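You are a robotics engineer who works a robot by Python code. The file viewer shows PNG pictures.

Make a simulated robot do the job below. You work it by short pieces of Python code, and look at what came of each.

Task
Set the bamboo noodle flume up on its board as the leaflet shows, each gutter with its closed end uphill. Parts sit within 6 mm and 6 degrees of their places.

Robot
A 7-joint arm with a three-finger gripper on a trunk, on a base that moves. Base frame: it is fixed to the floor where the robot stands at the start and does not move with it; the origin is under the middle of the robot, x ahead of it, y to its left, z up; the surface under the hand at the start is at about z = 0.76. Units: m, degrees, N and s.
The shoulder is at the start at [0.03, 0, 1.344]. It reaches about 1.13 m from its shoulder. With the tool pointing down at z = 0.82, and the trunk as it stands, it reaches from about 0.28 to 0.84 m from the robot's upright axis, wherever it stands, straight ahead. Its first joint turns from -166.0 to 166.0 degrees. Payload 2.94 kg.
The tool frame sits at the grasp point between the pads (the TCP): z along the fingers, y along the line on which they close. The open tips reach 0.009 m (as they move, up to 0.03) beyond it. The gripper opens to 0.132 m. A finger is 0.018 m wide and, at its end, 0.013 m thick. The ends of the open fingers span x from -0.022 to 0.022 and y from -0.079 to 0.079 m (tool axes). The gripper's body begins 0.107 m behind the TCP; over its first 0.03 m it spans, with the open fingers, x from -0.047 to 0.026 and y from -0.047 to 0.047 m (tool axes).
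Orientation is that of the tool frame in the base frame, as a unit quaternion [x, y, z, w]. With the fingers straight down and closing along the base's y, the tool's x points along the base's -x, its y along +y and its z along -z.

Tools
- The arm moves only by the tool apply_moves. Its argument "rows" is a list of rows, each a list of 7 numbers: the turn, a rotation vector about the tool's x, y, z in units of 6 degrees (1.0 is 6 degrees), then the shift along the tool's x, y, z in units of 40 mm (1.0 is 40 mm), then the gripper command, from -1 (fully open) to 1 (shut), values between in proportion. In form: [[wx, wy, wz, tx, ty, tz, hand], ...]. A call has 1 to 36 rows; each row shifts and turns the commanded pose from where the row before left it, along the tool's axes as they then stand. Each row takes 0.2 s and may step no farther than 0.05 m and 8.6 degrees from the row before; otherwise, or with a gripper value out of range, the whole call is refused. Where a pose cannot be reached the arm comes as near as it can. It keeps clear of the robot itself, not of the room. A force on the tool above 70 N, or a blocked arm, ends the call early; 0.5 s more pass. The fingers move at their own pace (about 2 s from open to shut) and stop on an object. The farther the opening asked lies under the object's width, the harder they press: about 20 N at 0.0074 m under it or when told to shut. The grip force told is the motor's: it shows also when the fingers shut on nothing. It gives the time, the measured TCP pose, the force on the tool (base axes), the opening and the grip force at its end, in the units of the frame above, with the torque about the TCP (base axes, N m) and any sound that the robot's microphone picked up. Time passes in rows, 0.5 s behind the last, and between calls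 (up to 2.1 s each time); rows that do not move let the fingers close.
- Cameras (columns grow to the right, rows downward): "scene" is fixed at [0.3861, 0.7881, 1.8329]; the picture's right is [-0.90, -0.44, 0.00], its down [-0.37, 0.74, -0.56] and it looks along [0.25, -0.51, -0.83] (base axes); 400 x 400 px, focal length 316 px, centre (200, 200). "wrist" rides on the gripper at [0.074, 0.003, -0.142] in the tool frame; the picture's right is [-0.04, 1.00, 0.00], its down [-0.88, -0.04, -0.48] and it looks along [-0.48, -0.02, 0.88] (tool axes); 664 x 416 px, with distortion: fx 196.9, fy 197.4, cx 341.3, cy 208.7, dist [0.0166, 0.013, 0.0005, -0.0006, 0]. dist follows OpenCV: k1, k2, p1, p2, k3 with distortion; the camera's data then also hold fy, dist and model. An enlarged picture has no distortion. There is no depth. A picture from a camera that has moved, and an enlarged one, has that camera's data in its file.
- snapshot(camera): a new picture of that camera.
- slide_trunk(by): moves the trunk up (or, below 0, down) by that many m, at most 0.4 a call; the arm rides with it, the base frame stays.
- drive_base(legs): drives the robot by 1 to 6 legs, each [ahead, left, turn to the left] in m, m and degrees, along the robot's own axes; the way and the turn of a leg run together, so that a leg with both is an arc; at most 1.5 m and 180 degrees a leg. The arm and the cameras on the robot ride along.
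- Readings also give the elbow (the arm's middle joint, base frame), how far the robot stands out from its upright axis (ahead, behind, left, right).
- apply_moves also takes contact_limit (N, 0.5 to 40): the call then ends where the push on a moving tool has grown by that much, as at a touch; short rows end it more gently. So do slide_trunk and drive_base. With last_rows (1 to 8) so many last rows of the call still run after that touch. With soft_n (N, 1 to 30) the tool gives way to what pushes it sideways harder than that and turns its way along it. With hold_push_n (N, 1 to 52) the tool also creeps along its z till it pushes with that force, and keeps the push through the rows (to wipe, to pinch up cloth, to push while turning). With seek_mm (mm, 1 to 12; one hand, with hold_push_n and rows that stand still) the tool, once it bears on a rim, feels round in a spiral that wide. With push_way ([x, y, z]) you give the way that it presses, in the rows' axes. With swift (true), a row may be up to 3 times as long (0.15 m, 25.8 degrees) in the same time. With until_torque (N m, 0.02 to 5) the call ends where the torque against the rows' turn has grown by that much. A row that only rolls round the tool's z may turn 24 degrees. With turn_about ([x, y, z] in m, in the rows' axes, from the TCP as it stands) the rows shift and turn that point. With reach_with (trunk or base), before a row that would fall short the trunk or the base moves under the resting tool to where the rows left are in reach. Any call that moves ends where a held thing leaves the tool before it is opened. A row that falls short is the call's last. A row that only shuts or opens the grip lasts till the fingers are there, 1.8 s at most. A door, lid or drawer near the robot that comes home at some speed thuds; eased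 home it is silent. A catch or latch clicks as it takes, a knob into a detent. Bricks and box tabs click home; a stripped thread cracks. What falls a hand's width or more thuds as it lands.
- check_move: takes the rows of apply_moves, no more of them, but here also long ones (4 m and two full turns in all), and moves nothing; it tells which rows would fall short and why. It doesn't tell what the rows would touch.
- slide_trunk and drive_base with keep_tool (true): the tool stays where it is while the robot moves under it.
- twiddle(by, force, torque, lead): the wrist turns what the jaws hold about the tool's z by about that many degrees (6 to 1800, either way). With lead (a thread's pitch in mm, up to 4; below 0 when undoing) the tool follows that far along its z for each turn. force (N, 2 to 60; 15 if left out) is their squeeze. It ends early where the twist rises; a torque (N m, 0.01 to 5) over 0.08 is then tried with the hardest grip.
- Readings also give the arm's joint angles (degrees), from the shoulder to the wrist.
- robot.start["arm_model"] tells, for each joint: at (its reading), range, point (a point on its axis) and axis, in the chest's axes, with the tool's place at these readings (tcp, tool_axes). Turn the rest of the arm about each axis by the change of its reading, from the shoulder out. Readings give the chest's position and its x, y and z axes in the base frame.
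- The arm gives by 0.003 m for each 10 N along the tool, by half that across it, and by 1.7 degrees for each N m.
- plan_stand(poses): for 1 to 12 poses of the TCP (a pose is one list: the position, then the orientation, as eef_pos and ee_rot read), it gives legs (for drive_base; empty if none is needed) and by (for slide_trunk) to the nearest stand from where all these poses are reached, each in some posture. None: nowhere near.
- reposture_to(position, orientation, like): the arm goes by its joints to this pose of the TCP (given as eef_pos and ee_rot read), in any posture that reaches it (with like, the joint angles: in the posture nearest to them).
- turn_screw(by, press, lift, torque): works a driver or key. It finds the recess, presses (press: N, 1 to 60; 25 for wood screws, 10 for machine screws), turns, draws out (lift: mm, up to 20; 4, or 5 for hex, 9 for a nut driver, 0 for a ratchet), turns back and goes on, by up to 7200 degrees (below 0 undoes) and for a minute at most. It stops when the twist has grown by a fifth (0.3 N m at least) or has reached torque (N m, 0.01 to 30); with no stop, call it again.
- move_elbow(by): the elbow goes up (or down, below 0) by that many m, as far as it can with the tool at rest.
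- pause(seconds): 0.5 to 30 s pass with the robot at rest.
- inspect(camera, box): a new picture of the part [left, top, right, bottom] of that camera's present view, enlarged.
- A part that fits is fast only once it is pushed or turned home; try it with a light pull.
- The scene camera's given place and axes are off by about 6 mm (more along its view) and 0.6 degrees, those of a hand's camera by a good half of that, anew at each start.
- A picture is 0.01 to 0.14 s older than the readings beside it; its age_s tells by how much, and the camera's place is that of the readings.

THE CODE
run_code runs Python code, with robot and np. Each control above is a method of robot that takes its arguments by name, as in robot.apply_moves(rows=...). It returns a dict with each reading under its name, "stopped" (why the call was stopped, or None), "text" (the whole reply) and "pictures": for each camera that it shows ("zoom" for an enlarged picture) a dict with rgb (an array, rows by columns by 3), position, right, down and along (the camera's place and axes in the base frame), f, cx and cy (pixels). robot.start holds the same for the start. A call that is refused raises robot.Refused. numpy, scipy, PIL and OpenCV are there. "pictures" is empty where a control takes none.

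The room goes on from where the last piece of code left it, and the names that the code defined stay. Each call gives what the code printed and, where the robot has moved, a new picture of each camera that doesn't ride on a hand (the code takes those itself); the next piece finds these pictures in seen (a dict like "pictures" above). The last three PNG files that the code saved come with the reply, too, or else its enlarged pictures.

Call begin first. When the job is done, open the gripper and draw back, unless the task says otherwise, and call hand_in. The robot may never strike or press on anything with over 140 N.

Request:
begin()

```text
The code runs in /workdir/runs/start0.
t: 0.0
eef_pos: [0.3602, -0.3893, 1.1548]
ee_rot: [-0.001, 1.0, 0.001, -0.001]
contact_force: [-0.1, -0.2, -0.2]
torque: [0.0, 0.02, 0.04]
grip_width: 0.1323
grasp_force: 0.1
joint angles: [49.8, 10.6, 26.6, 103.0, 0.1, 39.7, -49.9]
elbow: [0.166, -0.1612, 1.7158]
trunk travel left (down, up): [-0.408, 0.132]
robot x, y, heading: [-0.0017, -0.0022, -0.1]
stands out: [0.426, 0.27, 0.27, 0.477]
chest position: [0.0035, -0.0033, 1.3433]
chest axes: [[1.0, 0.0, -0.003], [0.0, 1.0, 0.0019], [0.003, -0.0019, 1.0]]
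at 0 s; pictures: scene
```

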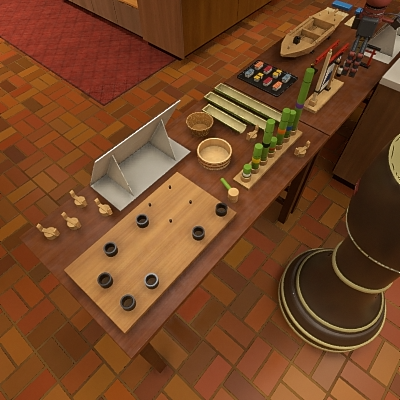

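```python
from PIL import Image
import json
print({k:v for k,v in robot.start.items() if k not in('pictures','text')})
def save(p,name,scale=1):
    im=Image.fromarray(p['rgb'])
    if scale!=1: im=im.resize((int(im.width*scale),int(im.height*scale)),Image.LANCZOS)
    im.save(name)
r=robot.snapshot(camera='wrist'); print(r['text'])
save(r['pictures']['wrist'],'w.png',1.5)
r=robot.inspect(camera='scene',box=[180,60,320,200]); print(r['text']); print({k:(v if k!='rgb' else v.shape) for k,v in r['pictures']['zoom'].items()})
save(r['pictures']['zoom'],'z1.png')
r=robot.inspect(camera='scene',box=[30,140,250,350]); 
save(r['pictures']['zoom'],'z2.png')
```

```text
{'stopped': None, 't': 0.0, 'eef_pos': [0.3602, -0.3893, 1.1548], 'ee_rot': [-0.001, 1.0, 0.001, -0.001], 'contact_force': [-0.1, -0.2, -0.2], 'torque': [0.0, 0.02, 0.04], 'grip_width': 0.1323, 'grasp_force': 0.1, 'joint angles': [49.8, 10.6, 26.6, 103.0, 0.1, 39.7, -49.9], 'elbow': [0.166, -0.1612, 1.7158], 'trunk travel left (down, up)': [-0.408, 0.132], 'robot x, y, heading': [-0.0017, -0.0022, -0.1], 'stands out': [0.426, 0.27, 0.27, 0.477], 'chest position': [0.0035, -0.0033, 1.3433], 'chest axes': [[1.0, 0.0, -0.003], [0.0, 1.0, 0.0019], [0.003, -0.0019, 1.0]], 'arm_model': {'at': [49.8, 10.62, 26.65, 102.97, 0.07, 39.65, -49.86], 'range': [[-164.0, 164.0], [-84.0, 118.0], [-26.0, 95.0], [2.0, 147.0], [-164.0, 164.0], [-115.0, 115.0], [-172.0, 172.0]], 'point': [[0.0265, 0.0023, -0.1769], [0.026, 0.0026, 0.0011], [0.052, -0.0285, 0.2211], [0.1602, -0.1569, 0.3744], [0.2356, -0.246, 0.2998], [0.3521, -0.3835, 0.0847], [0.3525, -0.3837, 0.0147]], 'axis': [[0.003, -0.0019, -1.0], [0.7638, 0.6454, 0.001], [0.7638, 0.6454, 0.001], [0.7638, 0.6454, 0.001], [0.4151, -0.4901, -0.7665], [0.7645, 0.6447, 0.0018], [0.0048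, -0.0029, -1.0]], 'slides': [False, False, False, False, False, False, False], 'tcp': [0.3534, -0.3843, -0.1833], 'tool_axes': [[-1.0, 0.0, -0.0048], [0.0, 1.0, -0.0029], [0.0048, -0.0029, -1.0]]}}
taken
2.86 times; it has an f, cx and cy of its own
{'position': array([0.3861, 0.7881, 1.8329]), 'right': array([-0.8971, -0.4419,  0.    ]), 'down': array([-0.3651,  0.7411, -0.5635]), 'along': array([ 0.249 , -0.5055, -0.8261]), 'f': 902.2, 'cx': 57.1, 'cy': 400.0, 'age_s': 0.102, 'rgb': (400, 400, 3)}
at 0 s; pictures: w.png, z1.png, z2.png
```

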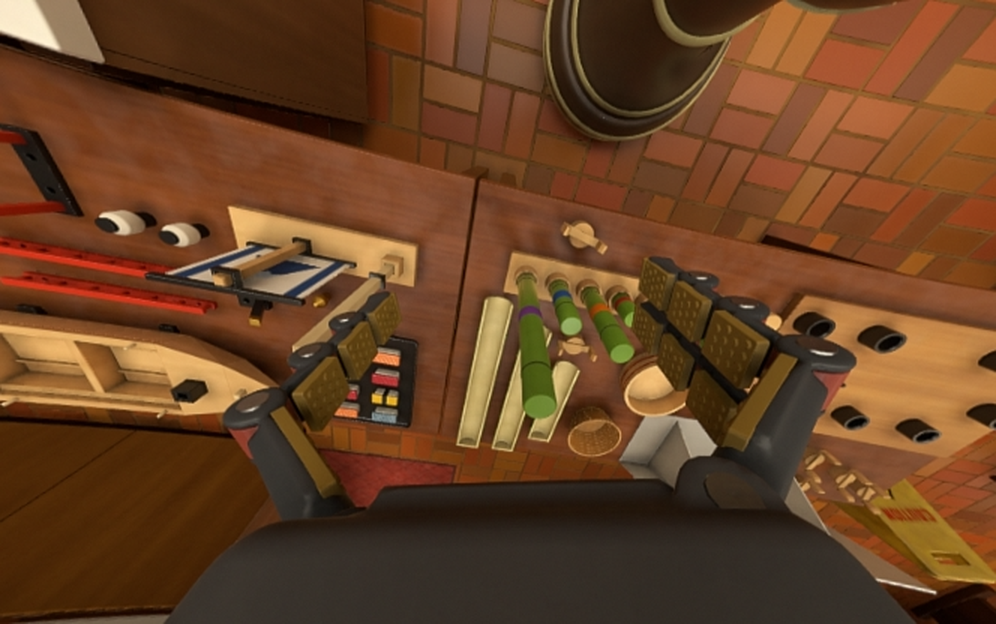

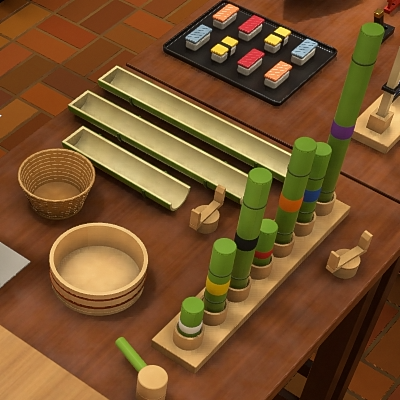

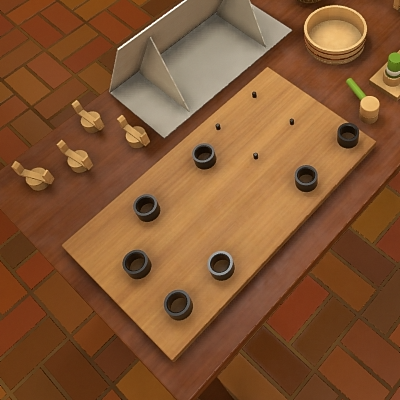

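```python
import cv2
from scipy.spatial.transform import Rotation as R
def ray(p,u,v):
    if 'dist' in p and p['dist'] is not None:
        K=np.array([[p['f'],0,p['cx']],[0,p.get('fy',p['f']),p['cy']],[0,0,1]])
        x,y=cv2.undistortPoints(np.array([[[u,v]]],float),K,np.array(p['dist'],float))[0,0]
    else:
        x=(u-p['cx'])/p['f'];y=(v-p['cy'])/p.get('fy',p['f'])
    d=np.array(p['right'])*x+np.array(p['down'])*y+np.array(p['along'])
    return np.array(p['position']),d/np.linalg.norm(d)
def onz(p,u,v,z):
    o,d=ray(p,u,v); return o+d*(z-o[2])/d[2]
def proj(p,X):
    X=np.atleast_2d(np.array(X,float))-np.array(p['position'])
    M=np.array([p['right'],p['down'],p['along']]); c=X@M.T
    K=np.array([[p['f'],0,p['cx']],[0,p.get('fy',p['f']),p['cy']],[0,0,1]],float)
    d=np.array(p['dist'],float) if p.get('dist') is not None else np.zeros(5)
    return cv2.projectPoints(c,np.zeros(3),np.zeros(3),K,d)[0][:,0]
def tri(obs):
    A=np.zeros((3,3));b=np.zeros(3);L=[]
    for p,u,v in obs:
        o,d=ray(p,u,v);M=np.eye(3)-np.outer(d,d);A+=M;b+=M@o;L.append((M,o))
    X=np.linalg.solve(A,b); return X,[round(float(np.linalg.norm(M@(X-o)))*1000,1) for M,o in L]
np.set_printoptions(precision=4,suppress=True,linewidth=160)
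S0=robot.snapshot(camera='scene')['pictures']['scene']
for n,(u,v) in dict(b1=(64,270),b2=(125,333),b3=(237,213),b4=(177,172),st1=(90,186),st2=(121,210),st3=(191,152),rack1=(234,179),rack2=(302,133),tubc=(214,158),tablecorner=(131,358),tc2=(21,239)).items(): print(n,onz(S0,u,v,0.76))
r=robot.inspect(camera='scene',box=[80,90,200,210]); save(r['pictures']['zoom'],'z1.png',2)
w=robot.snapshot(camera='wrist')['pictures']['wrist']; print({k:v for k,v in w.items() if k!='rgb'})
r=robot.inspect(camera='wrist',box=[290,130,460,310]); save(r['pictures']['zoom'],'z2.png',2); print({k:(v if k!='rgb' else v.shape) for k,v in r['pictures']['zoom'].items()})
```

```text
b1 [1.0116 0.6178 0.76  ]
b2 [0.6971 0.6989 0.76  ]
b3 [0.5489 0.1226 0.76  ]
b4 [0.8654 0.043  0.76  ]
st1 [1.1597 0.2733 0.76  ]
st2 [0.9733 0.3158 0.76  ]
st3 [ 0.8644 -0.0893  0.76  ]
rack1 [ 0.6265 -0.0314  0.76  ]
rack2 [ 0.4418 -0.435   0.76  ]
tubc [ 0.7543 -0.1027  0.76  ]
tablecorner [0.6401 0.7511 0.76  ]
tc2 [1.2394 0.5922 0.76  ]
{'position': array([ 0.2852, -0.3863,  1.2969]), 'right': array([0.0437, 0.9991, 0.0023]), 'down': array([ 0.8799, -0.0395,  0.4736]), 'along': array([ 0.4732, -0.0187, -0.8807]), 'f': 196.9, 'cx': 341.3, 'cy': 208.7, 'fy': 197.4, 'dist': array([ 0.0166,  0.013 ,  0.0005, -0.0006,  0.    ]), 'model': 'radial', 'age_s': 0.1}
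{'position': array([ 0.2852, -0.3863,  1.2969]), 'right': array([0.0437, 0.9991, 0.0023]), 'down': array([ 0.8799, -0.0395,  0.4736]), 'along': array([ 0.4732, -0.0187, -0.8807]), 'f': 457.3, 'cx': 254.5, 'cy': 181.8, 'age_s': 0.1, 'rgb': (415, 664, 3)}
at 0 s; pictures: z1.png, z2.png
```

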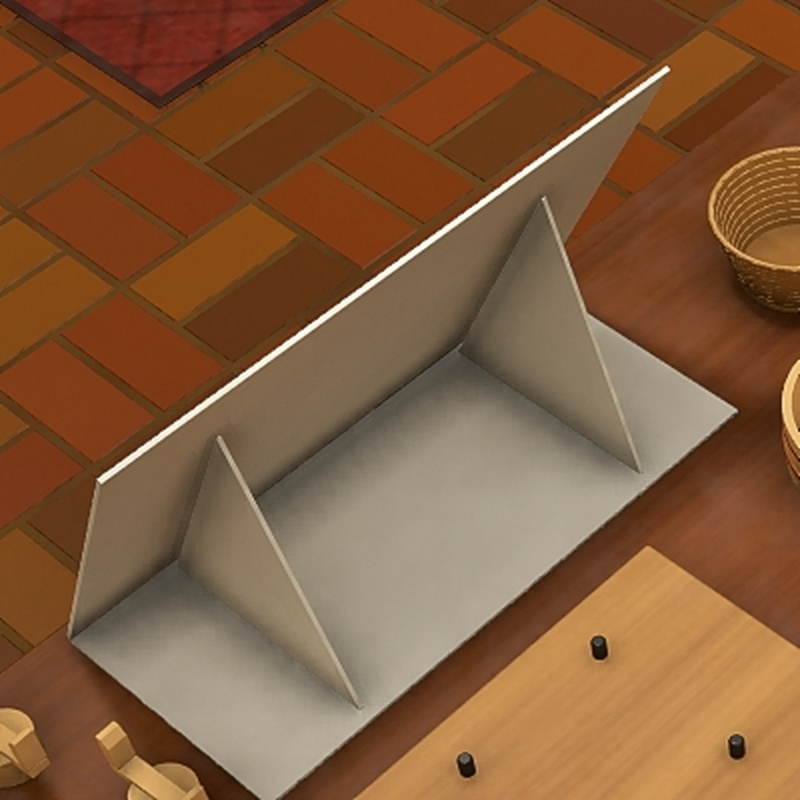

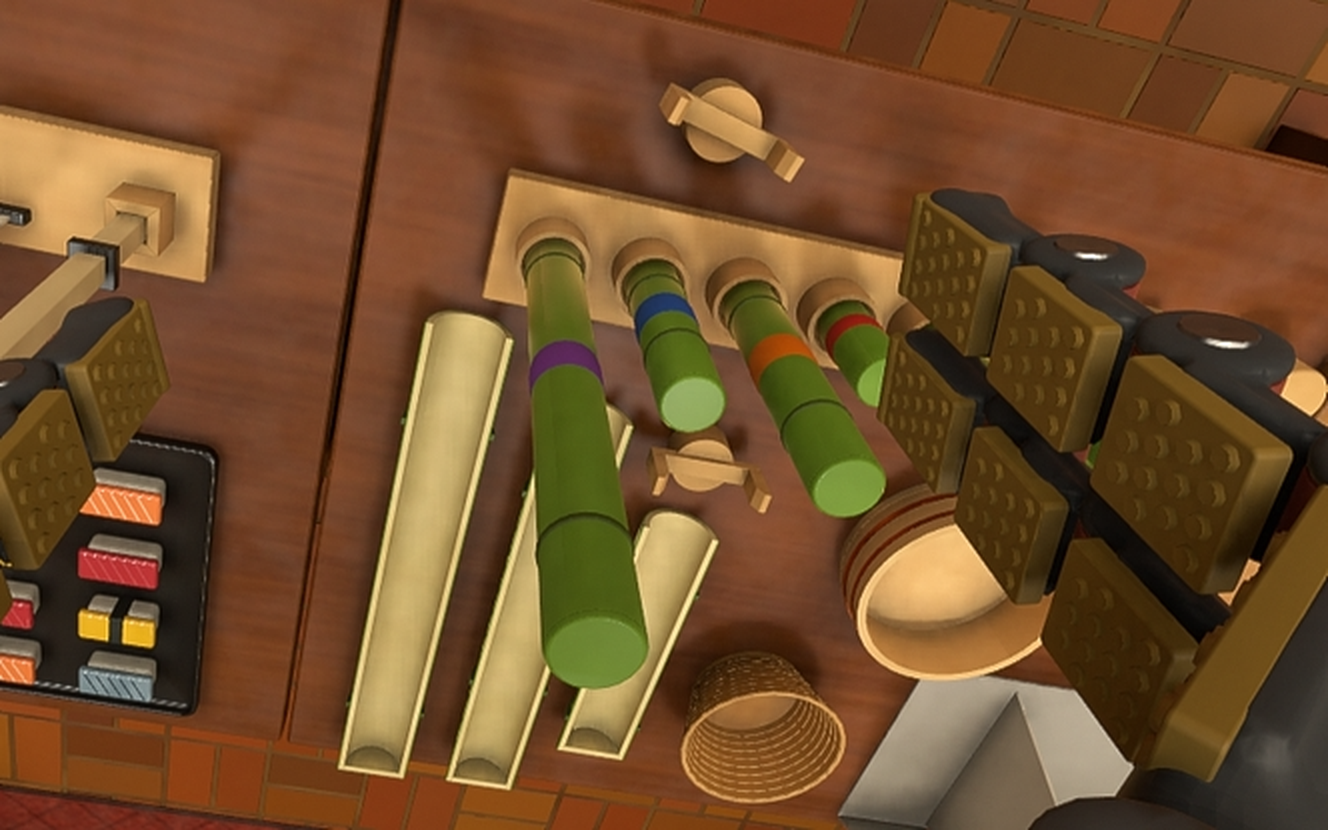

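```python
ST={'r':robot.start,'g':-1.0}
def upd(r):
    if 'eef_pos' in r: ST['r']=r
    return r
def pose():
    r=ST['r']; return np.array(r['eef_pos'],float),R.from_quat(r['ee_rot'])
def brief(r):
    print('pos',np.round(r['eef_pos'],4),'rot',np.round(r['ee_rot'],3),'F',r['contact_force'],'T',r['torque'],'w',r['grip_width'],'gf',r['grasp_force'],'stop',r['stopped'], 'J',r.get('joint angles'))
def mkrows(p0,R0,p1,R1,g,step=0.04,astep=7.0,nmin=1):
    rv=(R0.inv()*R1).as_rotvec(); d=np.array(p1)-p0
    n=max(nmin,int(np.ceil(np.linalg.norm(d)/step)),int(np.ceil(np.degrees(np.linalg.norm(rv))/astep)))
    rows=[];Rc=R0
    for i in range(n):
        Rn=Rc*R.from_rotvec(rv/n)
        t=(Rn if ST.get('after') else Rc).inv().apply(d/n)
        rows.append([*(np.degrees(rv/n)/6).tolist(),*(t/0.04).tolist(),float(g)]);Rc=Rn
    return rows
def Rdown(yaw):  # yaw 0: tool x -> -x, y -> +y
    return R.from_euler('z',yaw,degrees=True)*R.from_quat([0,1,0,0])
p0,R0=pose()
rows=mkrows(p0,R0,p0+[0,0.1,0.12],Rdown(-14.4),-1)
r=upd(robot.apply_moves(rows=rows)); print(r['text']); print(p0+[0,0.1,0.12], r.keys(), r['pictures'].keys())
```

```text
t: 1.9
eef_pos: [0.3606, -0.2886, 1.2759]
ee_rot: [0.126, 0.992, -0.002, 0.001]
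contact_force: [0.6, 0.5, -0.4]
torque: [0.0, -0.02, -0.01]
grip_width: 0.1323
grasp_force: 0.1
joint angles: [41.3, -5.0, 21.7, 111.6, -0.1, 51.5, -26.9]
elbow: [0.0916, -0.0534, 1.7696]
joints allow a turn about the tool's z of: [200.0, -140.0]
trunk travel left (down, up): [-0.408, 0.132]
robot x, y, heading: [-0.0017, -0.0022, -0.1]
stands out: [0.425, 0.27, 0.272, 0.375]
chest position: [0.0038, -0.0015, 1.3434]
chest axes: [[1.0, 0.0, -0.0023], [0.0, 1.0, 0.0006], [0.0023, -0.0006, 1.0]]
[ 0.3602 -0.2893  1.2748] dict_keys(['stopped', 'text', 't', 'eef_pos', 'ee_rot', 'contact_force', 'torque', 'grip_width', 'grasp_force', 'joint angles', 'elbow', "joints allow a turn about the tool's z of", 'trunk travel left (down, up)', 'robot x, y, heading', 'stands out', 'chest position', 'chest axes', 'pictures']) dict_keys([])
at 2 s; pictures: scene
```

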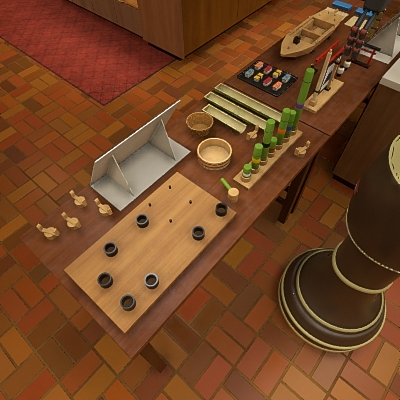

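```python
TH=-14.4
N=np.array([np.cos(np.radians(TH)),np.sin(np.radians(TH)),0]);U=np.array([-N[1],N[0],0]);Z=np.array([0,0,1.])
def B(n,u,z): return N*n+U*u+Z*z
def T(p): p=np.array(p); return np.array([p@N,p@U,p[2]])
def go(p,Rt=None,g=None,step=0.04,astep=7.0,hold=0,quiet=False,**kw):
    p0,R0=pose()
    if Rt is None: Rt=R0
    if g is None: g=ST['g']
    ST['g']=g
    rows=mkrows(p0,R0,np.array(p,float),Rt,g,step,astep)+[[0,0,0,0,0,0,float(g)]]*hold
    for i in range(0,len(rows),36):
        r=upd(robot.apply_moves(rows=rows[i:i+36],**kw))
        if r['stopped']: break
    p1,R1=pose()
    if not quiet or r['stopped']:
        print('T',T(p1),'err mm',np.round((p1-p)*1000,1),'deg',round(np.degrees((R1.inv()*Rt).magnitude()),2),'F',r['contact_force'],'Tq',r['torque'],'w',r['grip_width'],'gf',r['grasp_force'],'stop',r['stopped'],'J',r['joint angles'])
        for l in r['text'].split('\n'):
            if any(k in l.lower() for k in('sound','short','heard','click','thud')): print('  >>',l)
    return r
PIC={}
def wshot(name=None,scale=1.5,fn='w.png'):
    p=robot.snapshot(camera='wrist')['pictures']['wrist']
    if name: PIC[name]=p
    if fn: save(p,fn,scale)
    return p
def zshot(box,name=None,cam='wrist',fn='z.png',scale=1.5):
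    p=robot.inspect(camera=cam,box=[int(b) for b in box])['pictures']['zoom']
    if name: PIC[name]=p
    if fn: save(p,fn,scale)
    return p
wshot('a1',fn='w1.png')
go(B(0.42,0.3,1.28),Rdown(TH))
wshot('a2',fn='w2.png')
for Rt,name in[(Rdown(TH+170),'170'),(Rdown(TH-170),'-170')]:
    for n,z in[(1.1,1.1),(1.15,1.15),(1.05,1.15)]:
        print(name,n,z,robot.plan_stand(poses=[[*B(n,0.34,z),*Rt.as_quat()]])['text'])
```

```text
T [0.4186 0.2989 1.2814] err mm [-1.6 -0.7  1.4] deg 0.27 F [0.7, 0.2, 0.3] Tq [-0.05, 0.01, 0.03] w 0.1323 gf 0.0 stop None J [-22.4, 0.3, 21.3, 104.3, -0.2, 53.9, 37.0]
170 1.1 1.1 legs: [[0.375, 0.15, 0.0]]
by: 0.0
170 1.15 1.15 legs: [[1.125, -0.3, 0.0]]
by: 0.0
170 1.05 1.15 legs: [[0.375, 0.15, 0.0]]
by: 0.0
-170 1.1 1.1 legs: [[0.45, 0.375, 0.0]]
by: 0.0
-170 1.15 1.15 legs: [[1.125, -0.3, 0.0]]
by: 0.0
-170 1.05 1.15 legs: [[0.375, 0.225, 0.0]]
by: 0.0
at 5 s; pictures: scene, w1.png, w2.png
```

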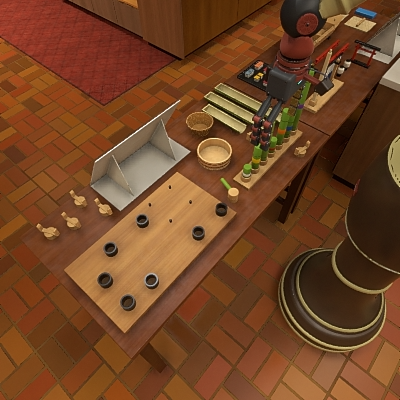

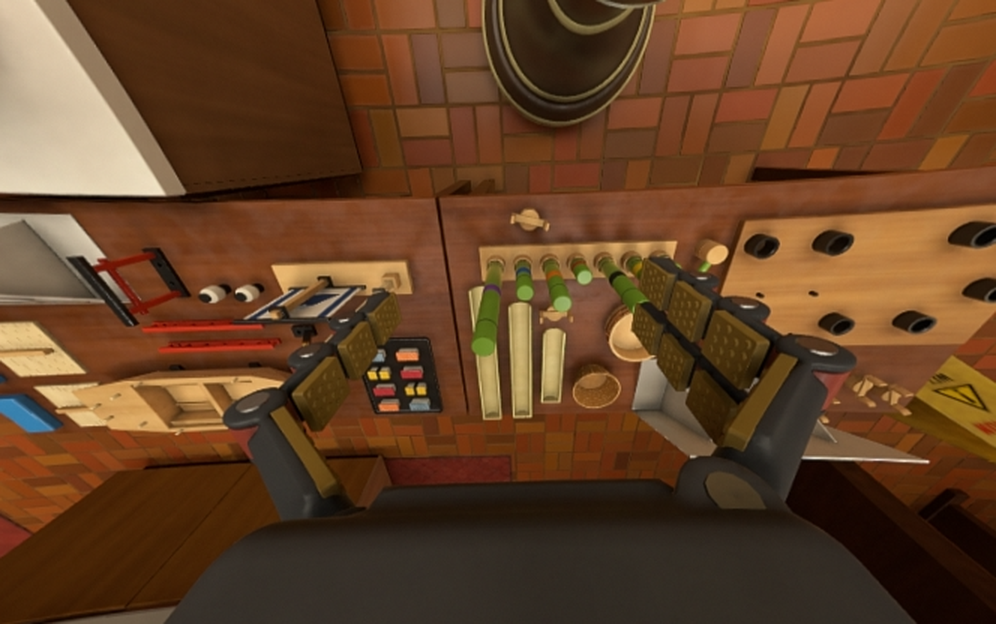

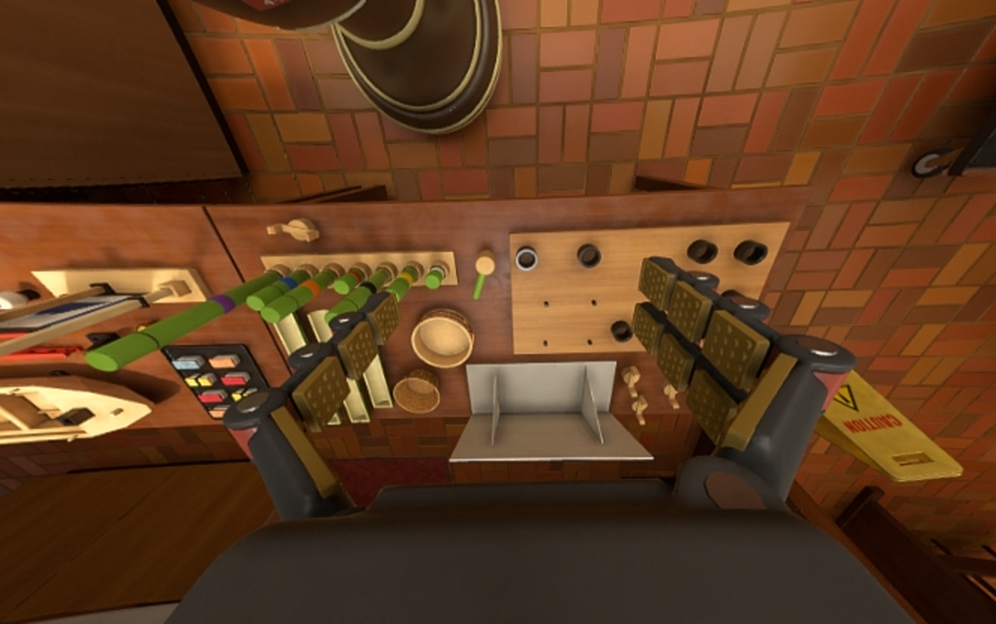

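```python
a1,a2=PIC['a1'],PIC['a2']
for nm,s,w in [('topL',(95.0,162.3),(652,458)),('topR',(180.35,100.2),(450,460)),('baseR',(190.5,151.6),(467,364)),('boardNR',(237,213),(510,234)),('boardFR',(177,172),(514,353)),('boardNL',(125,333),(787,223)),('purple',(311,70),(100,357))]:
    X,e=tri([(S0,*s),(a2,w[0]/1.5,w[1]/1.5)]); print(nm,T(X),e)
for w in[(210,205),(500,197),(807,186),(400,420),(700,415)]: print(T(onz(a2,w[0]/1.5,w[1]/1.5,0.76)))
for w in[(640,177),(385,186)]: print('leg',T(onz(a2,w[0]/1.5,w[1]/1.5,0.0)))
for w in[(930,163),(830,440),(960,470)]: print('floor',T(onz(a2,w[0]/1.5,w[1]/1.5,0.0)))
```

```text
topL [0.8966 0.5587 1.0328] [1.6, 1.6]
topR [0.8858 0.15   1.0401] [5.9, 5.9]
baseR [0.8315 0.159  0.801 ] [4.5, 4.5]
boardNR [0.4846 0.2898 0.8214] [1.9, 1.9]
boardFR [0.7948 0.2853 0.8077] [3.4, 3.4]
boardNL [0.4948 0.8508 0.7936] [3.4, 3.4]
purple [ 0.6529 -0.4757  0.9577] [7.9, 7.9]
[ 0.4205 -0.3307  0.76  ]
[0.4236 0.2714 0.76  ]
[0.4356 0.8893 0.76  ]
[ 1.068  -0.0843  0.76  ]
[1.0797 0.8477 0.76  ]
leg [0.463  0.8497 0.    ]
leg [ 0.4514 -0.2695  0.    ]
floor [0.4947 1.9754 0.    ]
floor [2.1655 2.3623 0.    ]
floor [2.4245 3.2175 0.    ]
at 5 s; pictures: none, as the robot has not moved
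```

```python
def base():
    x,y,h=ST['r']['robot x, y, heading']; return np.array([x,y,0.]),h
def drive(n,u,head=TH,**kw):
    p,h=base(); legs=[]
    if abs(head-h)>1.0: legs.append([0,0,head-h]); h=head
    d=R.from_euler('z',-h,degrees=True).apply(B(n,u,0)-p)
    legs.append([float(d[0]),float(d[1]),0])
    r=upd(robot.drive_base(legs=legs,**kw)); p,h=base()
    print('base',T(p),h,'stop',r['stopped'],'tool',T(r['eef_pos']),'J',r['joint angles'],'F',r['contact_force']); return r
r=drive(0.125,0.35); print(r['text'])
wshot('a3')
```

```text
base [0.1222 0.3559 0.    ] -13.9 stop None tool [0.6016 0.5464 1.2813] J [-22.3, 0.3, 21.3, 104.4, 0.1, 53.8, 36.6] F [-0.9, -0.8, 0.3]
t: 9.0
eef_pos: [0.7186, 0.3796, 1.2813]
ee_rot: [0.246, 0.969, 0.0, 0.0]
contact_force: [-0.9, -0.8, 0.3]
torque: [0.0, 0.02, 0.02]
grip_width: 0.1323
grasp_force: 0.0
joint angles: [-22.3, 0.3, 21.3, 104.4, 0.1, 53.8, 36.6]
elbow: [0.357, 0.3237, 1.7613]
trunk travel left (down, up): [-0.408, 0.132]
robot x, y, heading: [0.2069, 0.3143, -13.9]
stands out: [0.542, 0.292, 0.278, 0.272]
chest position: [0.2118, 0.3168, 1.343]
chest axes: [[0.9703, -0.2418, -0.0035], [0.2418, 0.9703, -0.0024], [0.004, 0.0014, 1.0]]
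at 9 s; pictures: scene, w.png
```

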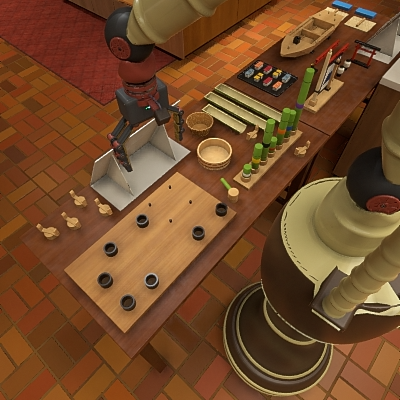

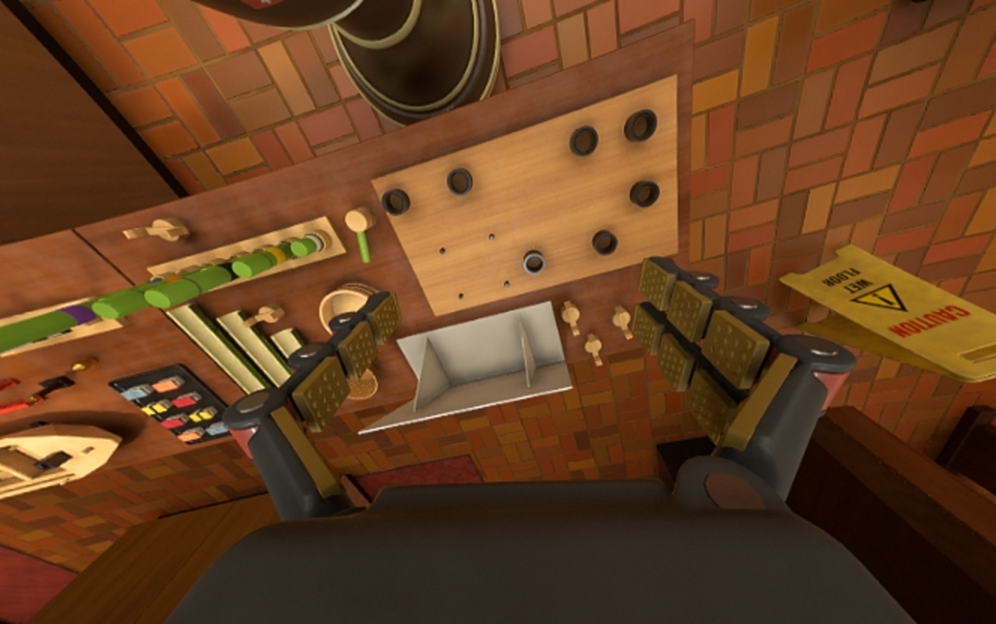

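```python
a3=PIC['a3']
for nm,s,w2,w3 in [('topL',(95.0,162.3),(652,458),(572,387)),('topR',(180.35,100.2),(450,460),(359,432))]:
    X,e=tri([(S0,*s),(a2,w2[0]/1.5,w2[1]/1.5),(a3,w3[0]/1.5,w3[1]/1.5)]); print(nm,T(X),e)
go(B(0.7,0.35,1.25),Rdown(TH+90))
go(B(0.7,0.35,1.25),Rdown(TH+168))
def chk(p,Rt):
    p0,R0=pose(); rows=mkrows(p0,R0,np.array(p),Rt,ST['g'],step=0.1,astep=30)
    return robot.check_move(rows=rows)['text']
for n,z in[(0.95,1.15),(1.0,1.15),(1.0,1.1),(1.03,1.08)]:
    print(n,z,chk(B(n,0.35,z),Rdown(TH+168)))
wshot('a4')
```

```text
topL [0.8989 0.561  1.0328] [3.2, 2.9, 4.9]
topR [0.898  0.1461 1.0296] [9.2, 4.8, 5.6]
T [0.7022 0.348  1.2481] err mm [ 1.7 -2.5 -1.9] deg 0.26 F [-0.1, -0.5, -0.6] Tq [0.06, 0.0, 0.01] w 0.1323 gf 0.1 stop None J [1.5, 9.4, 21.9, 95.8, 0.3, 52.6, -91.3]
T [0.6983 0.3511 1.2511] err mm [-1.3  1.5  1.1] deg 0.37 F [-0.1, 1.5, 0.3] Tq [0.01, 0.03, 0.01] w 0.1323 gf 0.1 stop None J [1.1, 8.9, 22.1, 95.8, -0.3, 53.3, -168.6]
0.95 1.15 every row is in reach
1.0 1.15 every row is in reach
1.0 1.1 every row is in reach
1.03 1.08 would fall short: row 4 (row 4: the arm is stretched; short by 0.012 m and 0.0 degrees; no clear posture reaches the last pose from here; it does with the base 0.1 m ahead and 0.0 to the left; it does with the tool turned by [10.0, -28.0, 0.0] degrees about the base axes; with reach_with the robot looks for a place from which the rows are in reach)
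at 16 s; pictures: scene, w.png
```

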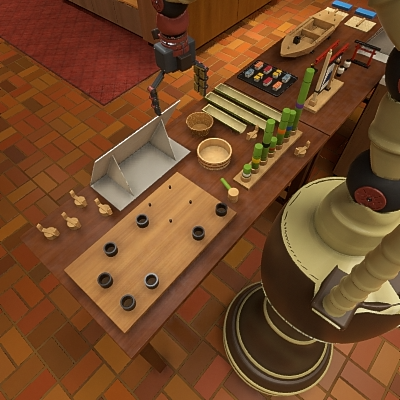

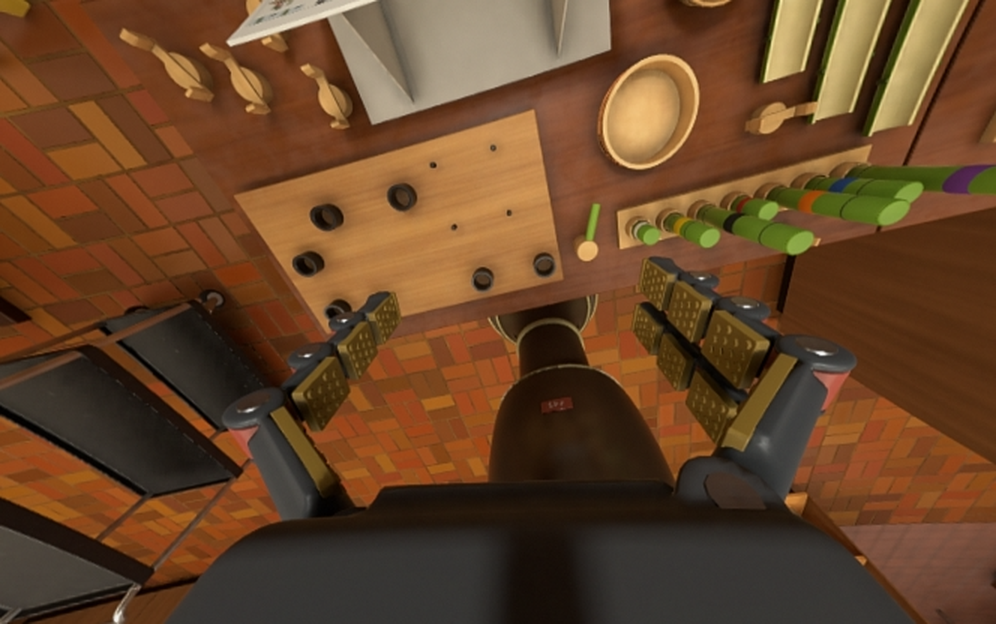

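```python
go(B(0.99,0.35,1.17),Rdown(TH+168))
go(B(1.0,0.35,1.10),Rdown(TH+168))
wshot('L1')
```

```text
T [0.9857 0.3479 1.1727] err mm [-4.7 -1.   2.7] deg 0.05 F [-0.1, 0.4, -0.2] Tq [0.0, -0.04, 0.0] w 0.1323 gf 0.1 stop None J [1.1, 60.2, 4.8, 39.5, 0.0, 75.0, -168.7]
T [1.0023 0.3533 1.1005] err mm [3.1 2.6 0.5] deg 0.3 F [-0.4, 0.1, 0.8] Tq [0.0, -0.02, -0.01] w 0.1323 gf 0.1 stop None J [0.8, 67.9, 4.5, 34.5, 0.3, 72.5, -168.6]
at 20 s; pictures: scene, w.png
```

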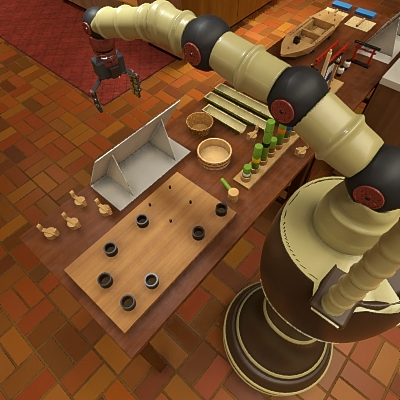

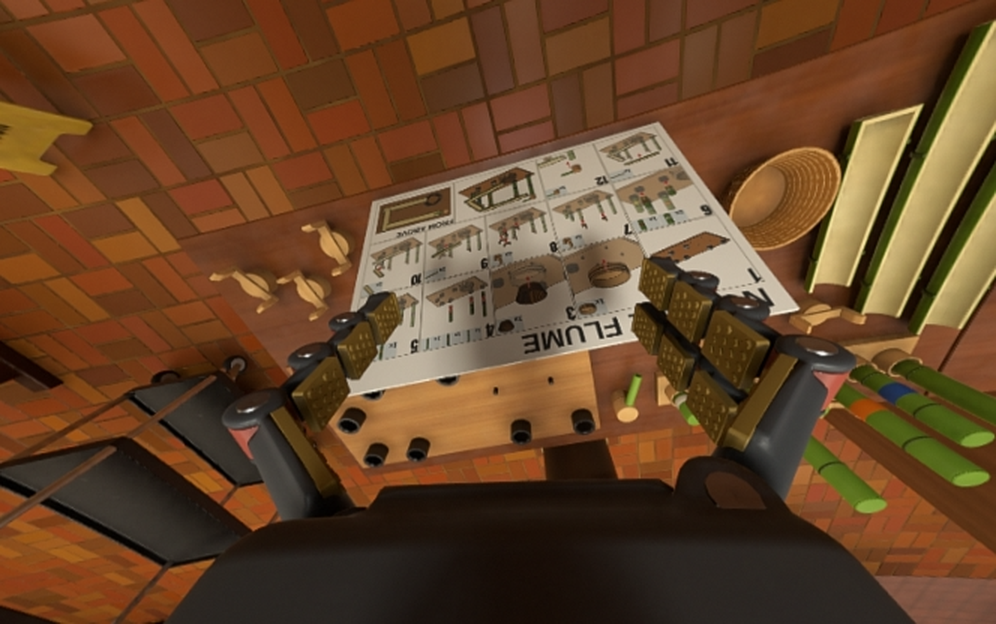

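```python
L1=PIC['L1']
TL,e=tri([(S0,180.35,100.2),(a2,300,306.7),(a3,359/1.5,432/1.5),(L1,799/1.5,311/1.5)]);print(T(TL),e)
BL=onz(L1,660/1.5,122/1.5,0.765);BR=onz(L1,373/1.5,200/1.5,0.765);print(T(BL),T(BR))
def mosaic(P0,ex,ey,Wm,Hm,ppm,tile=(110,69),margin=8):
    # plane origin P0, axes ex (right), ey (down)
    w=robot.snapshot(camera='wrist')['pictures']['wrist']
    W,H=int(Wm*ppm),int(Hm*ppm)
    gx,gy=np.meshgrid((np.arange(W)+.5)/ppm,(np.arange(H)+.5)/ppm)
    X=P0+gx[...,None]*ex+gy[...,None]*ey
    uv=proj(w,X[::20,::20].reshape(-1,3))
    u0,v0=np.maximum(uv.min(0)-3,0);u1,v1=np.minimum(uv.max(0)+3,[664,416])
    out=np.zeros((H,W,3),np.uint8);best=np.full((H,W),-1e9);cnt=0
    for v in np.arange(v0,v1,tile[1]-margin):
        for u in np.arange(u0,u1,tile[0]-margin):
            uu=min(u,664-tile[0]);vv=min(v,416-tile[1])
            if not((uv[:,0]>uu)&(uv[:,0]<uu+tile[0])&(uv[:,1]>vv)&(uv[:,1]<vv+tile[1])).any(): continue
            p=robot.inspect(camera='wrist',box=[int(uu),int(vv),int(uu)+tile[0],int(vv)+tile[1]])['pictures']['zoom'];cnt+=1
            c=(X-p['position'])@np.array([p['right'],p['down'],p['along']]).T
            mx=(c[...,0]/c[...,2]*p['f']+p['cx']-.5).astype(np.float32);my=(c[...,1]/c[...,2]*p['f']+p['cy']-.5).astype(np.float32)
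            h_,w_=p['rgb'].shape[:2]
            sc=np.minimum(np.minimum(mx,w_-1-mx),np.minimum(my,h_-1-my))
            m=(sc>0)&(sc>best); im=cv2.remap(p['rgb'],mx,my,cv2.INTER_CUBIC)
            out[m]=im[m];best[m]=sc[m]
    print('tiles',cnt); return out
ex=(BR-BL)/np.linalg.norm(BR-BL); ey=BL-TL; ey-=ex*(ey@ex); Hm=np.linalg.norm(ey); ey/=Hm; print(Hm,np.linalg.norm(BR-BL),T(ex),T(ey))
LP=(TL-0.01*ex-0.01*ey,ex,ey,0.44,Hm+0.03)
M1=mosaic(*LP,4000); Image.fromarray(M1).save('leaf.png')
```

```text
[0.9039 0.1412 1.025 ] [8.9, 6.9, 5.0, 3.1]
[1.0569 0.1339 0.765 ] [1.0639 0.5555 0.765 ]
0.3017597772687781 0.4216067741322599 [0.0164 0.9999 0.    ] [ 0.5076 -0.0083 -0.8616]
tiles 12
at 20 s; pictures: leaf.png
```

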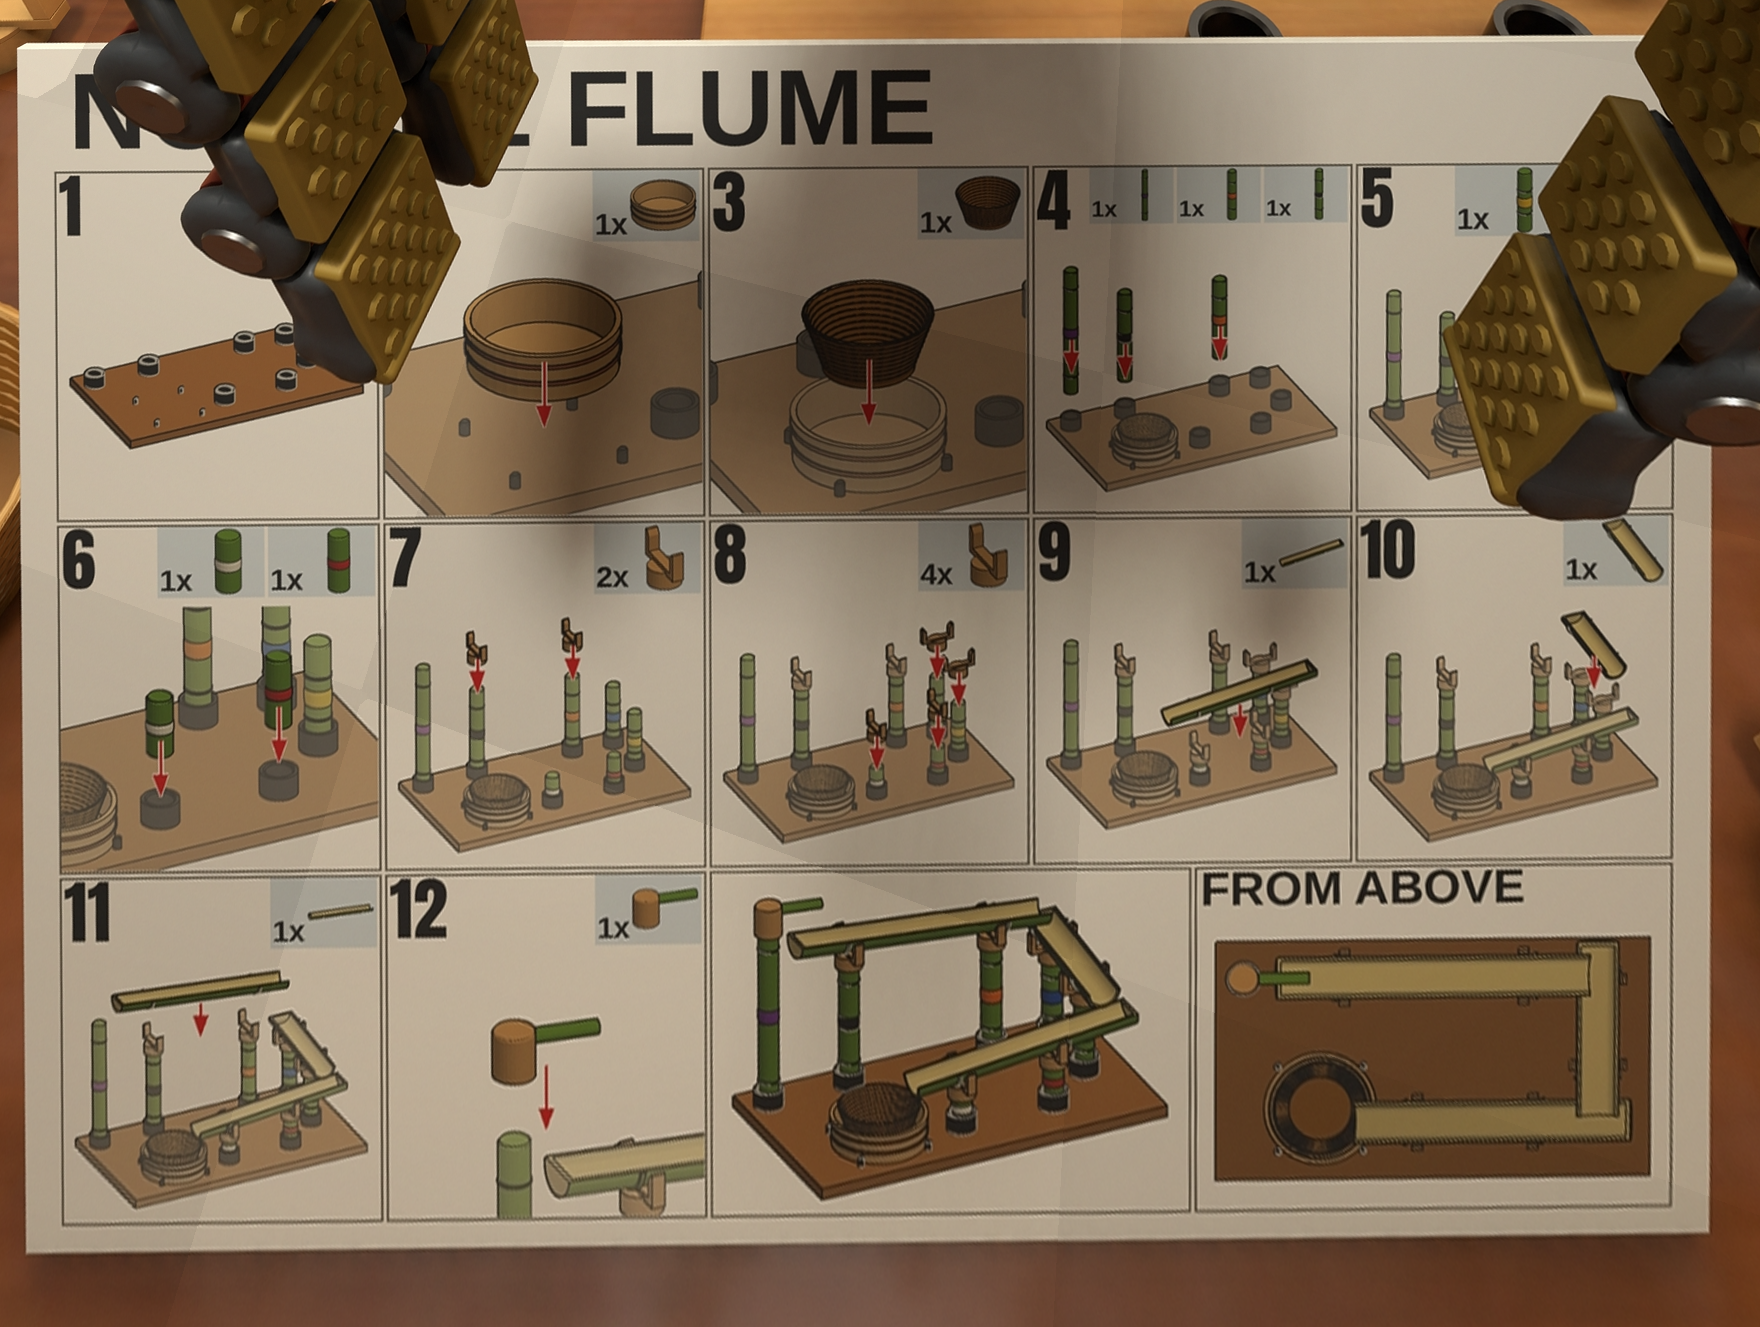

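```python
go(B(0.99,0.47,1.04),Rdown(TH+172))
wshot('L2')
M2=mosaic(LP[0]+0.17*ex+0.03*ey,ex,ey,0.27,0.29,6000); Image.fromarray(M2).save('leaf2.png')
```

```text
T [0.9938 0.4674 1.0402] err mm [ 3.  -3.4  0.2] deg 0.55 F [-0.2, -0.1, -0.1] Tq [0.04, 0.04, 0.03] w 0.1323 gf 0.1 stop None J [-7.0, 71.8, 5.6, 33.3, -0.1, 69.3, -164.4]
tiles 8
at 21 s; pictures: scene, w.png, leaf2.png
```

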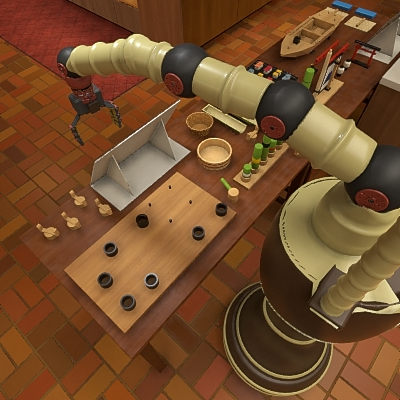

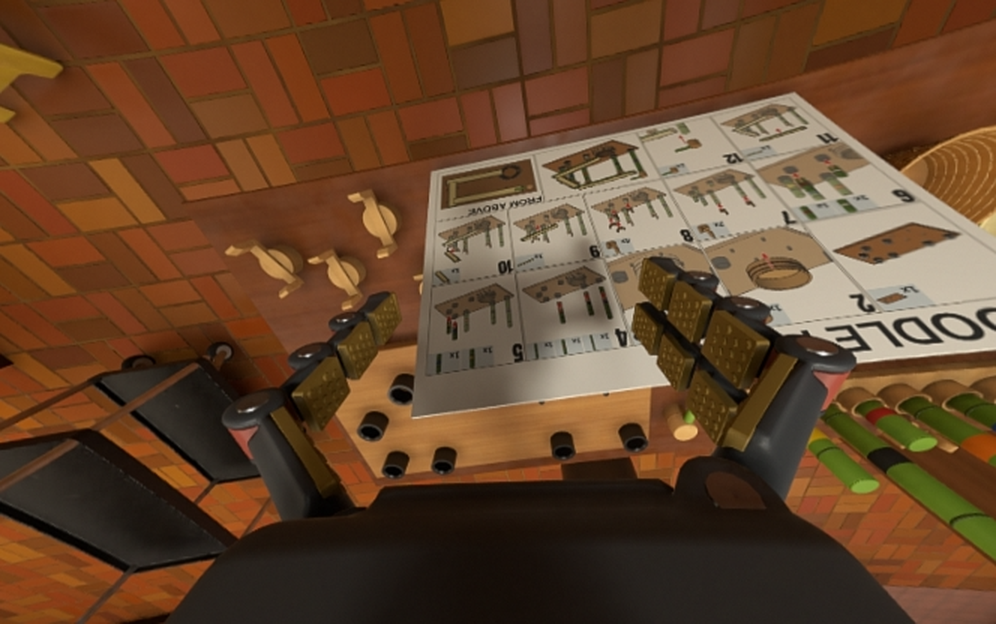

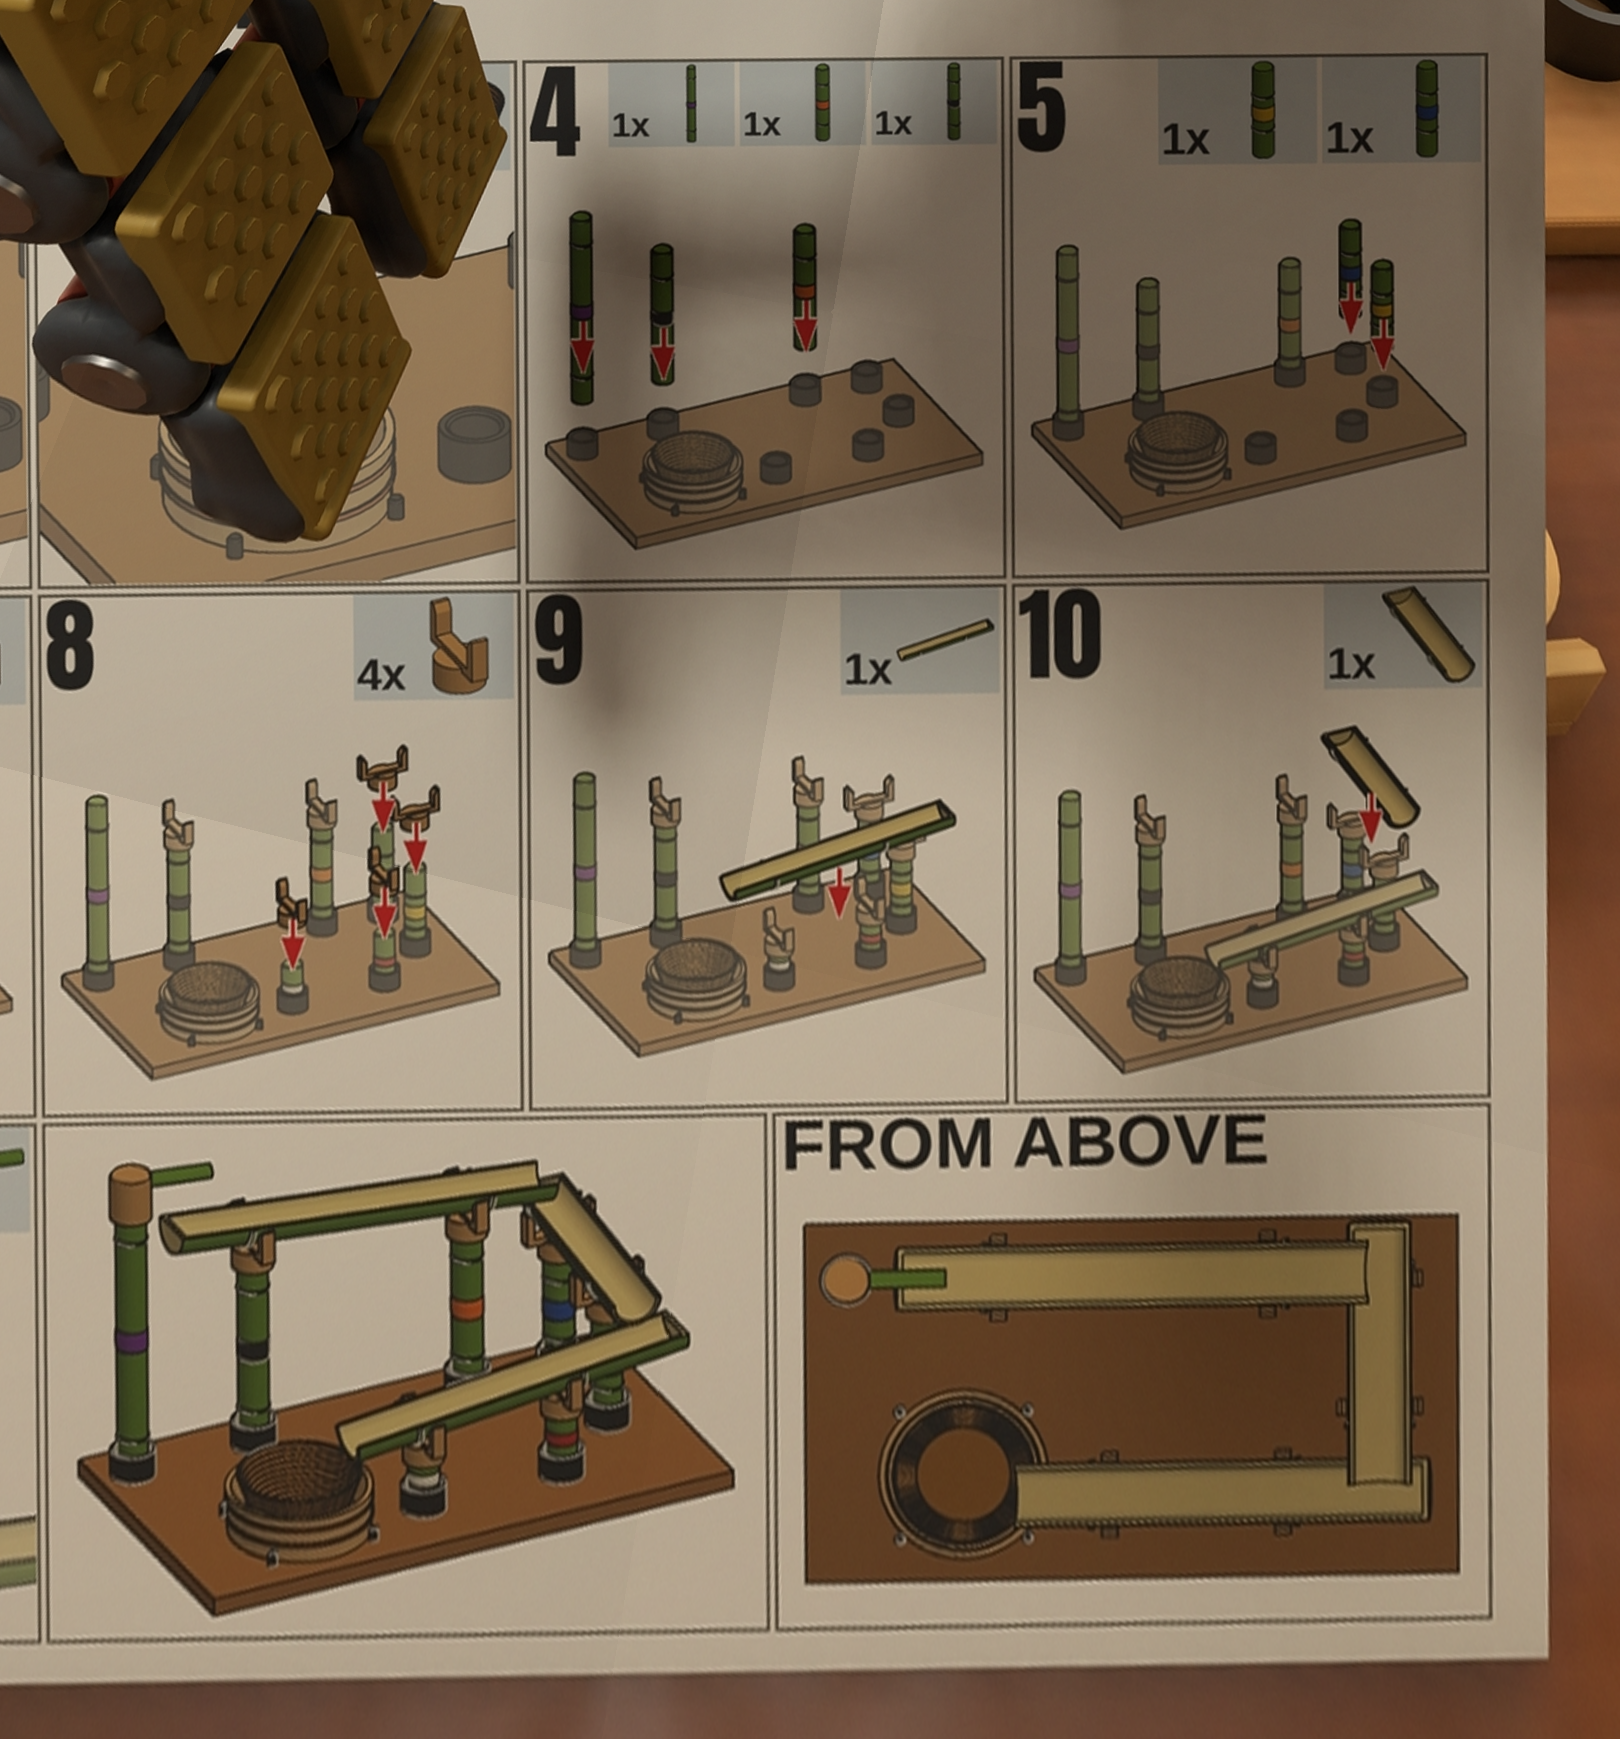

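```python
M3=mosaic(LP[0]+0.295*ex+0.213*ey,ex,ey,0.128,0.09,13000,tile=(80,50)); Image.fromarray(M3).save('plan.png')
M4=mosaic(LP[0]+0.175*ex+0.213*ey,ex,ey,0.128,0.095,12000,tile=(80,50)); Image.fromarray(M4).save('final.png')
M5=mosaic(LP[0]+0.005*ex+0.0*ey,ex,ey,0.19,0.32,5000); Image.fromarray(M5).save('left.png')
```

```text
tiles 3
tiles 3
tiles 12
at 21 s; pictures: plan.png, final.png, left.png
```

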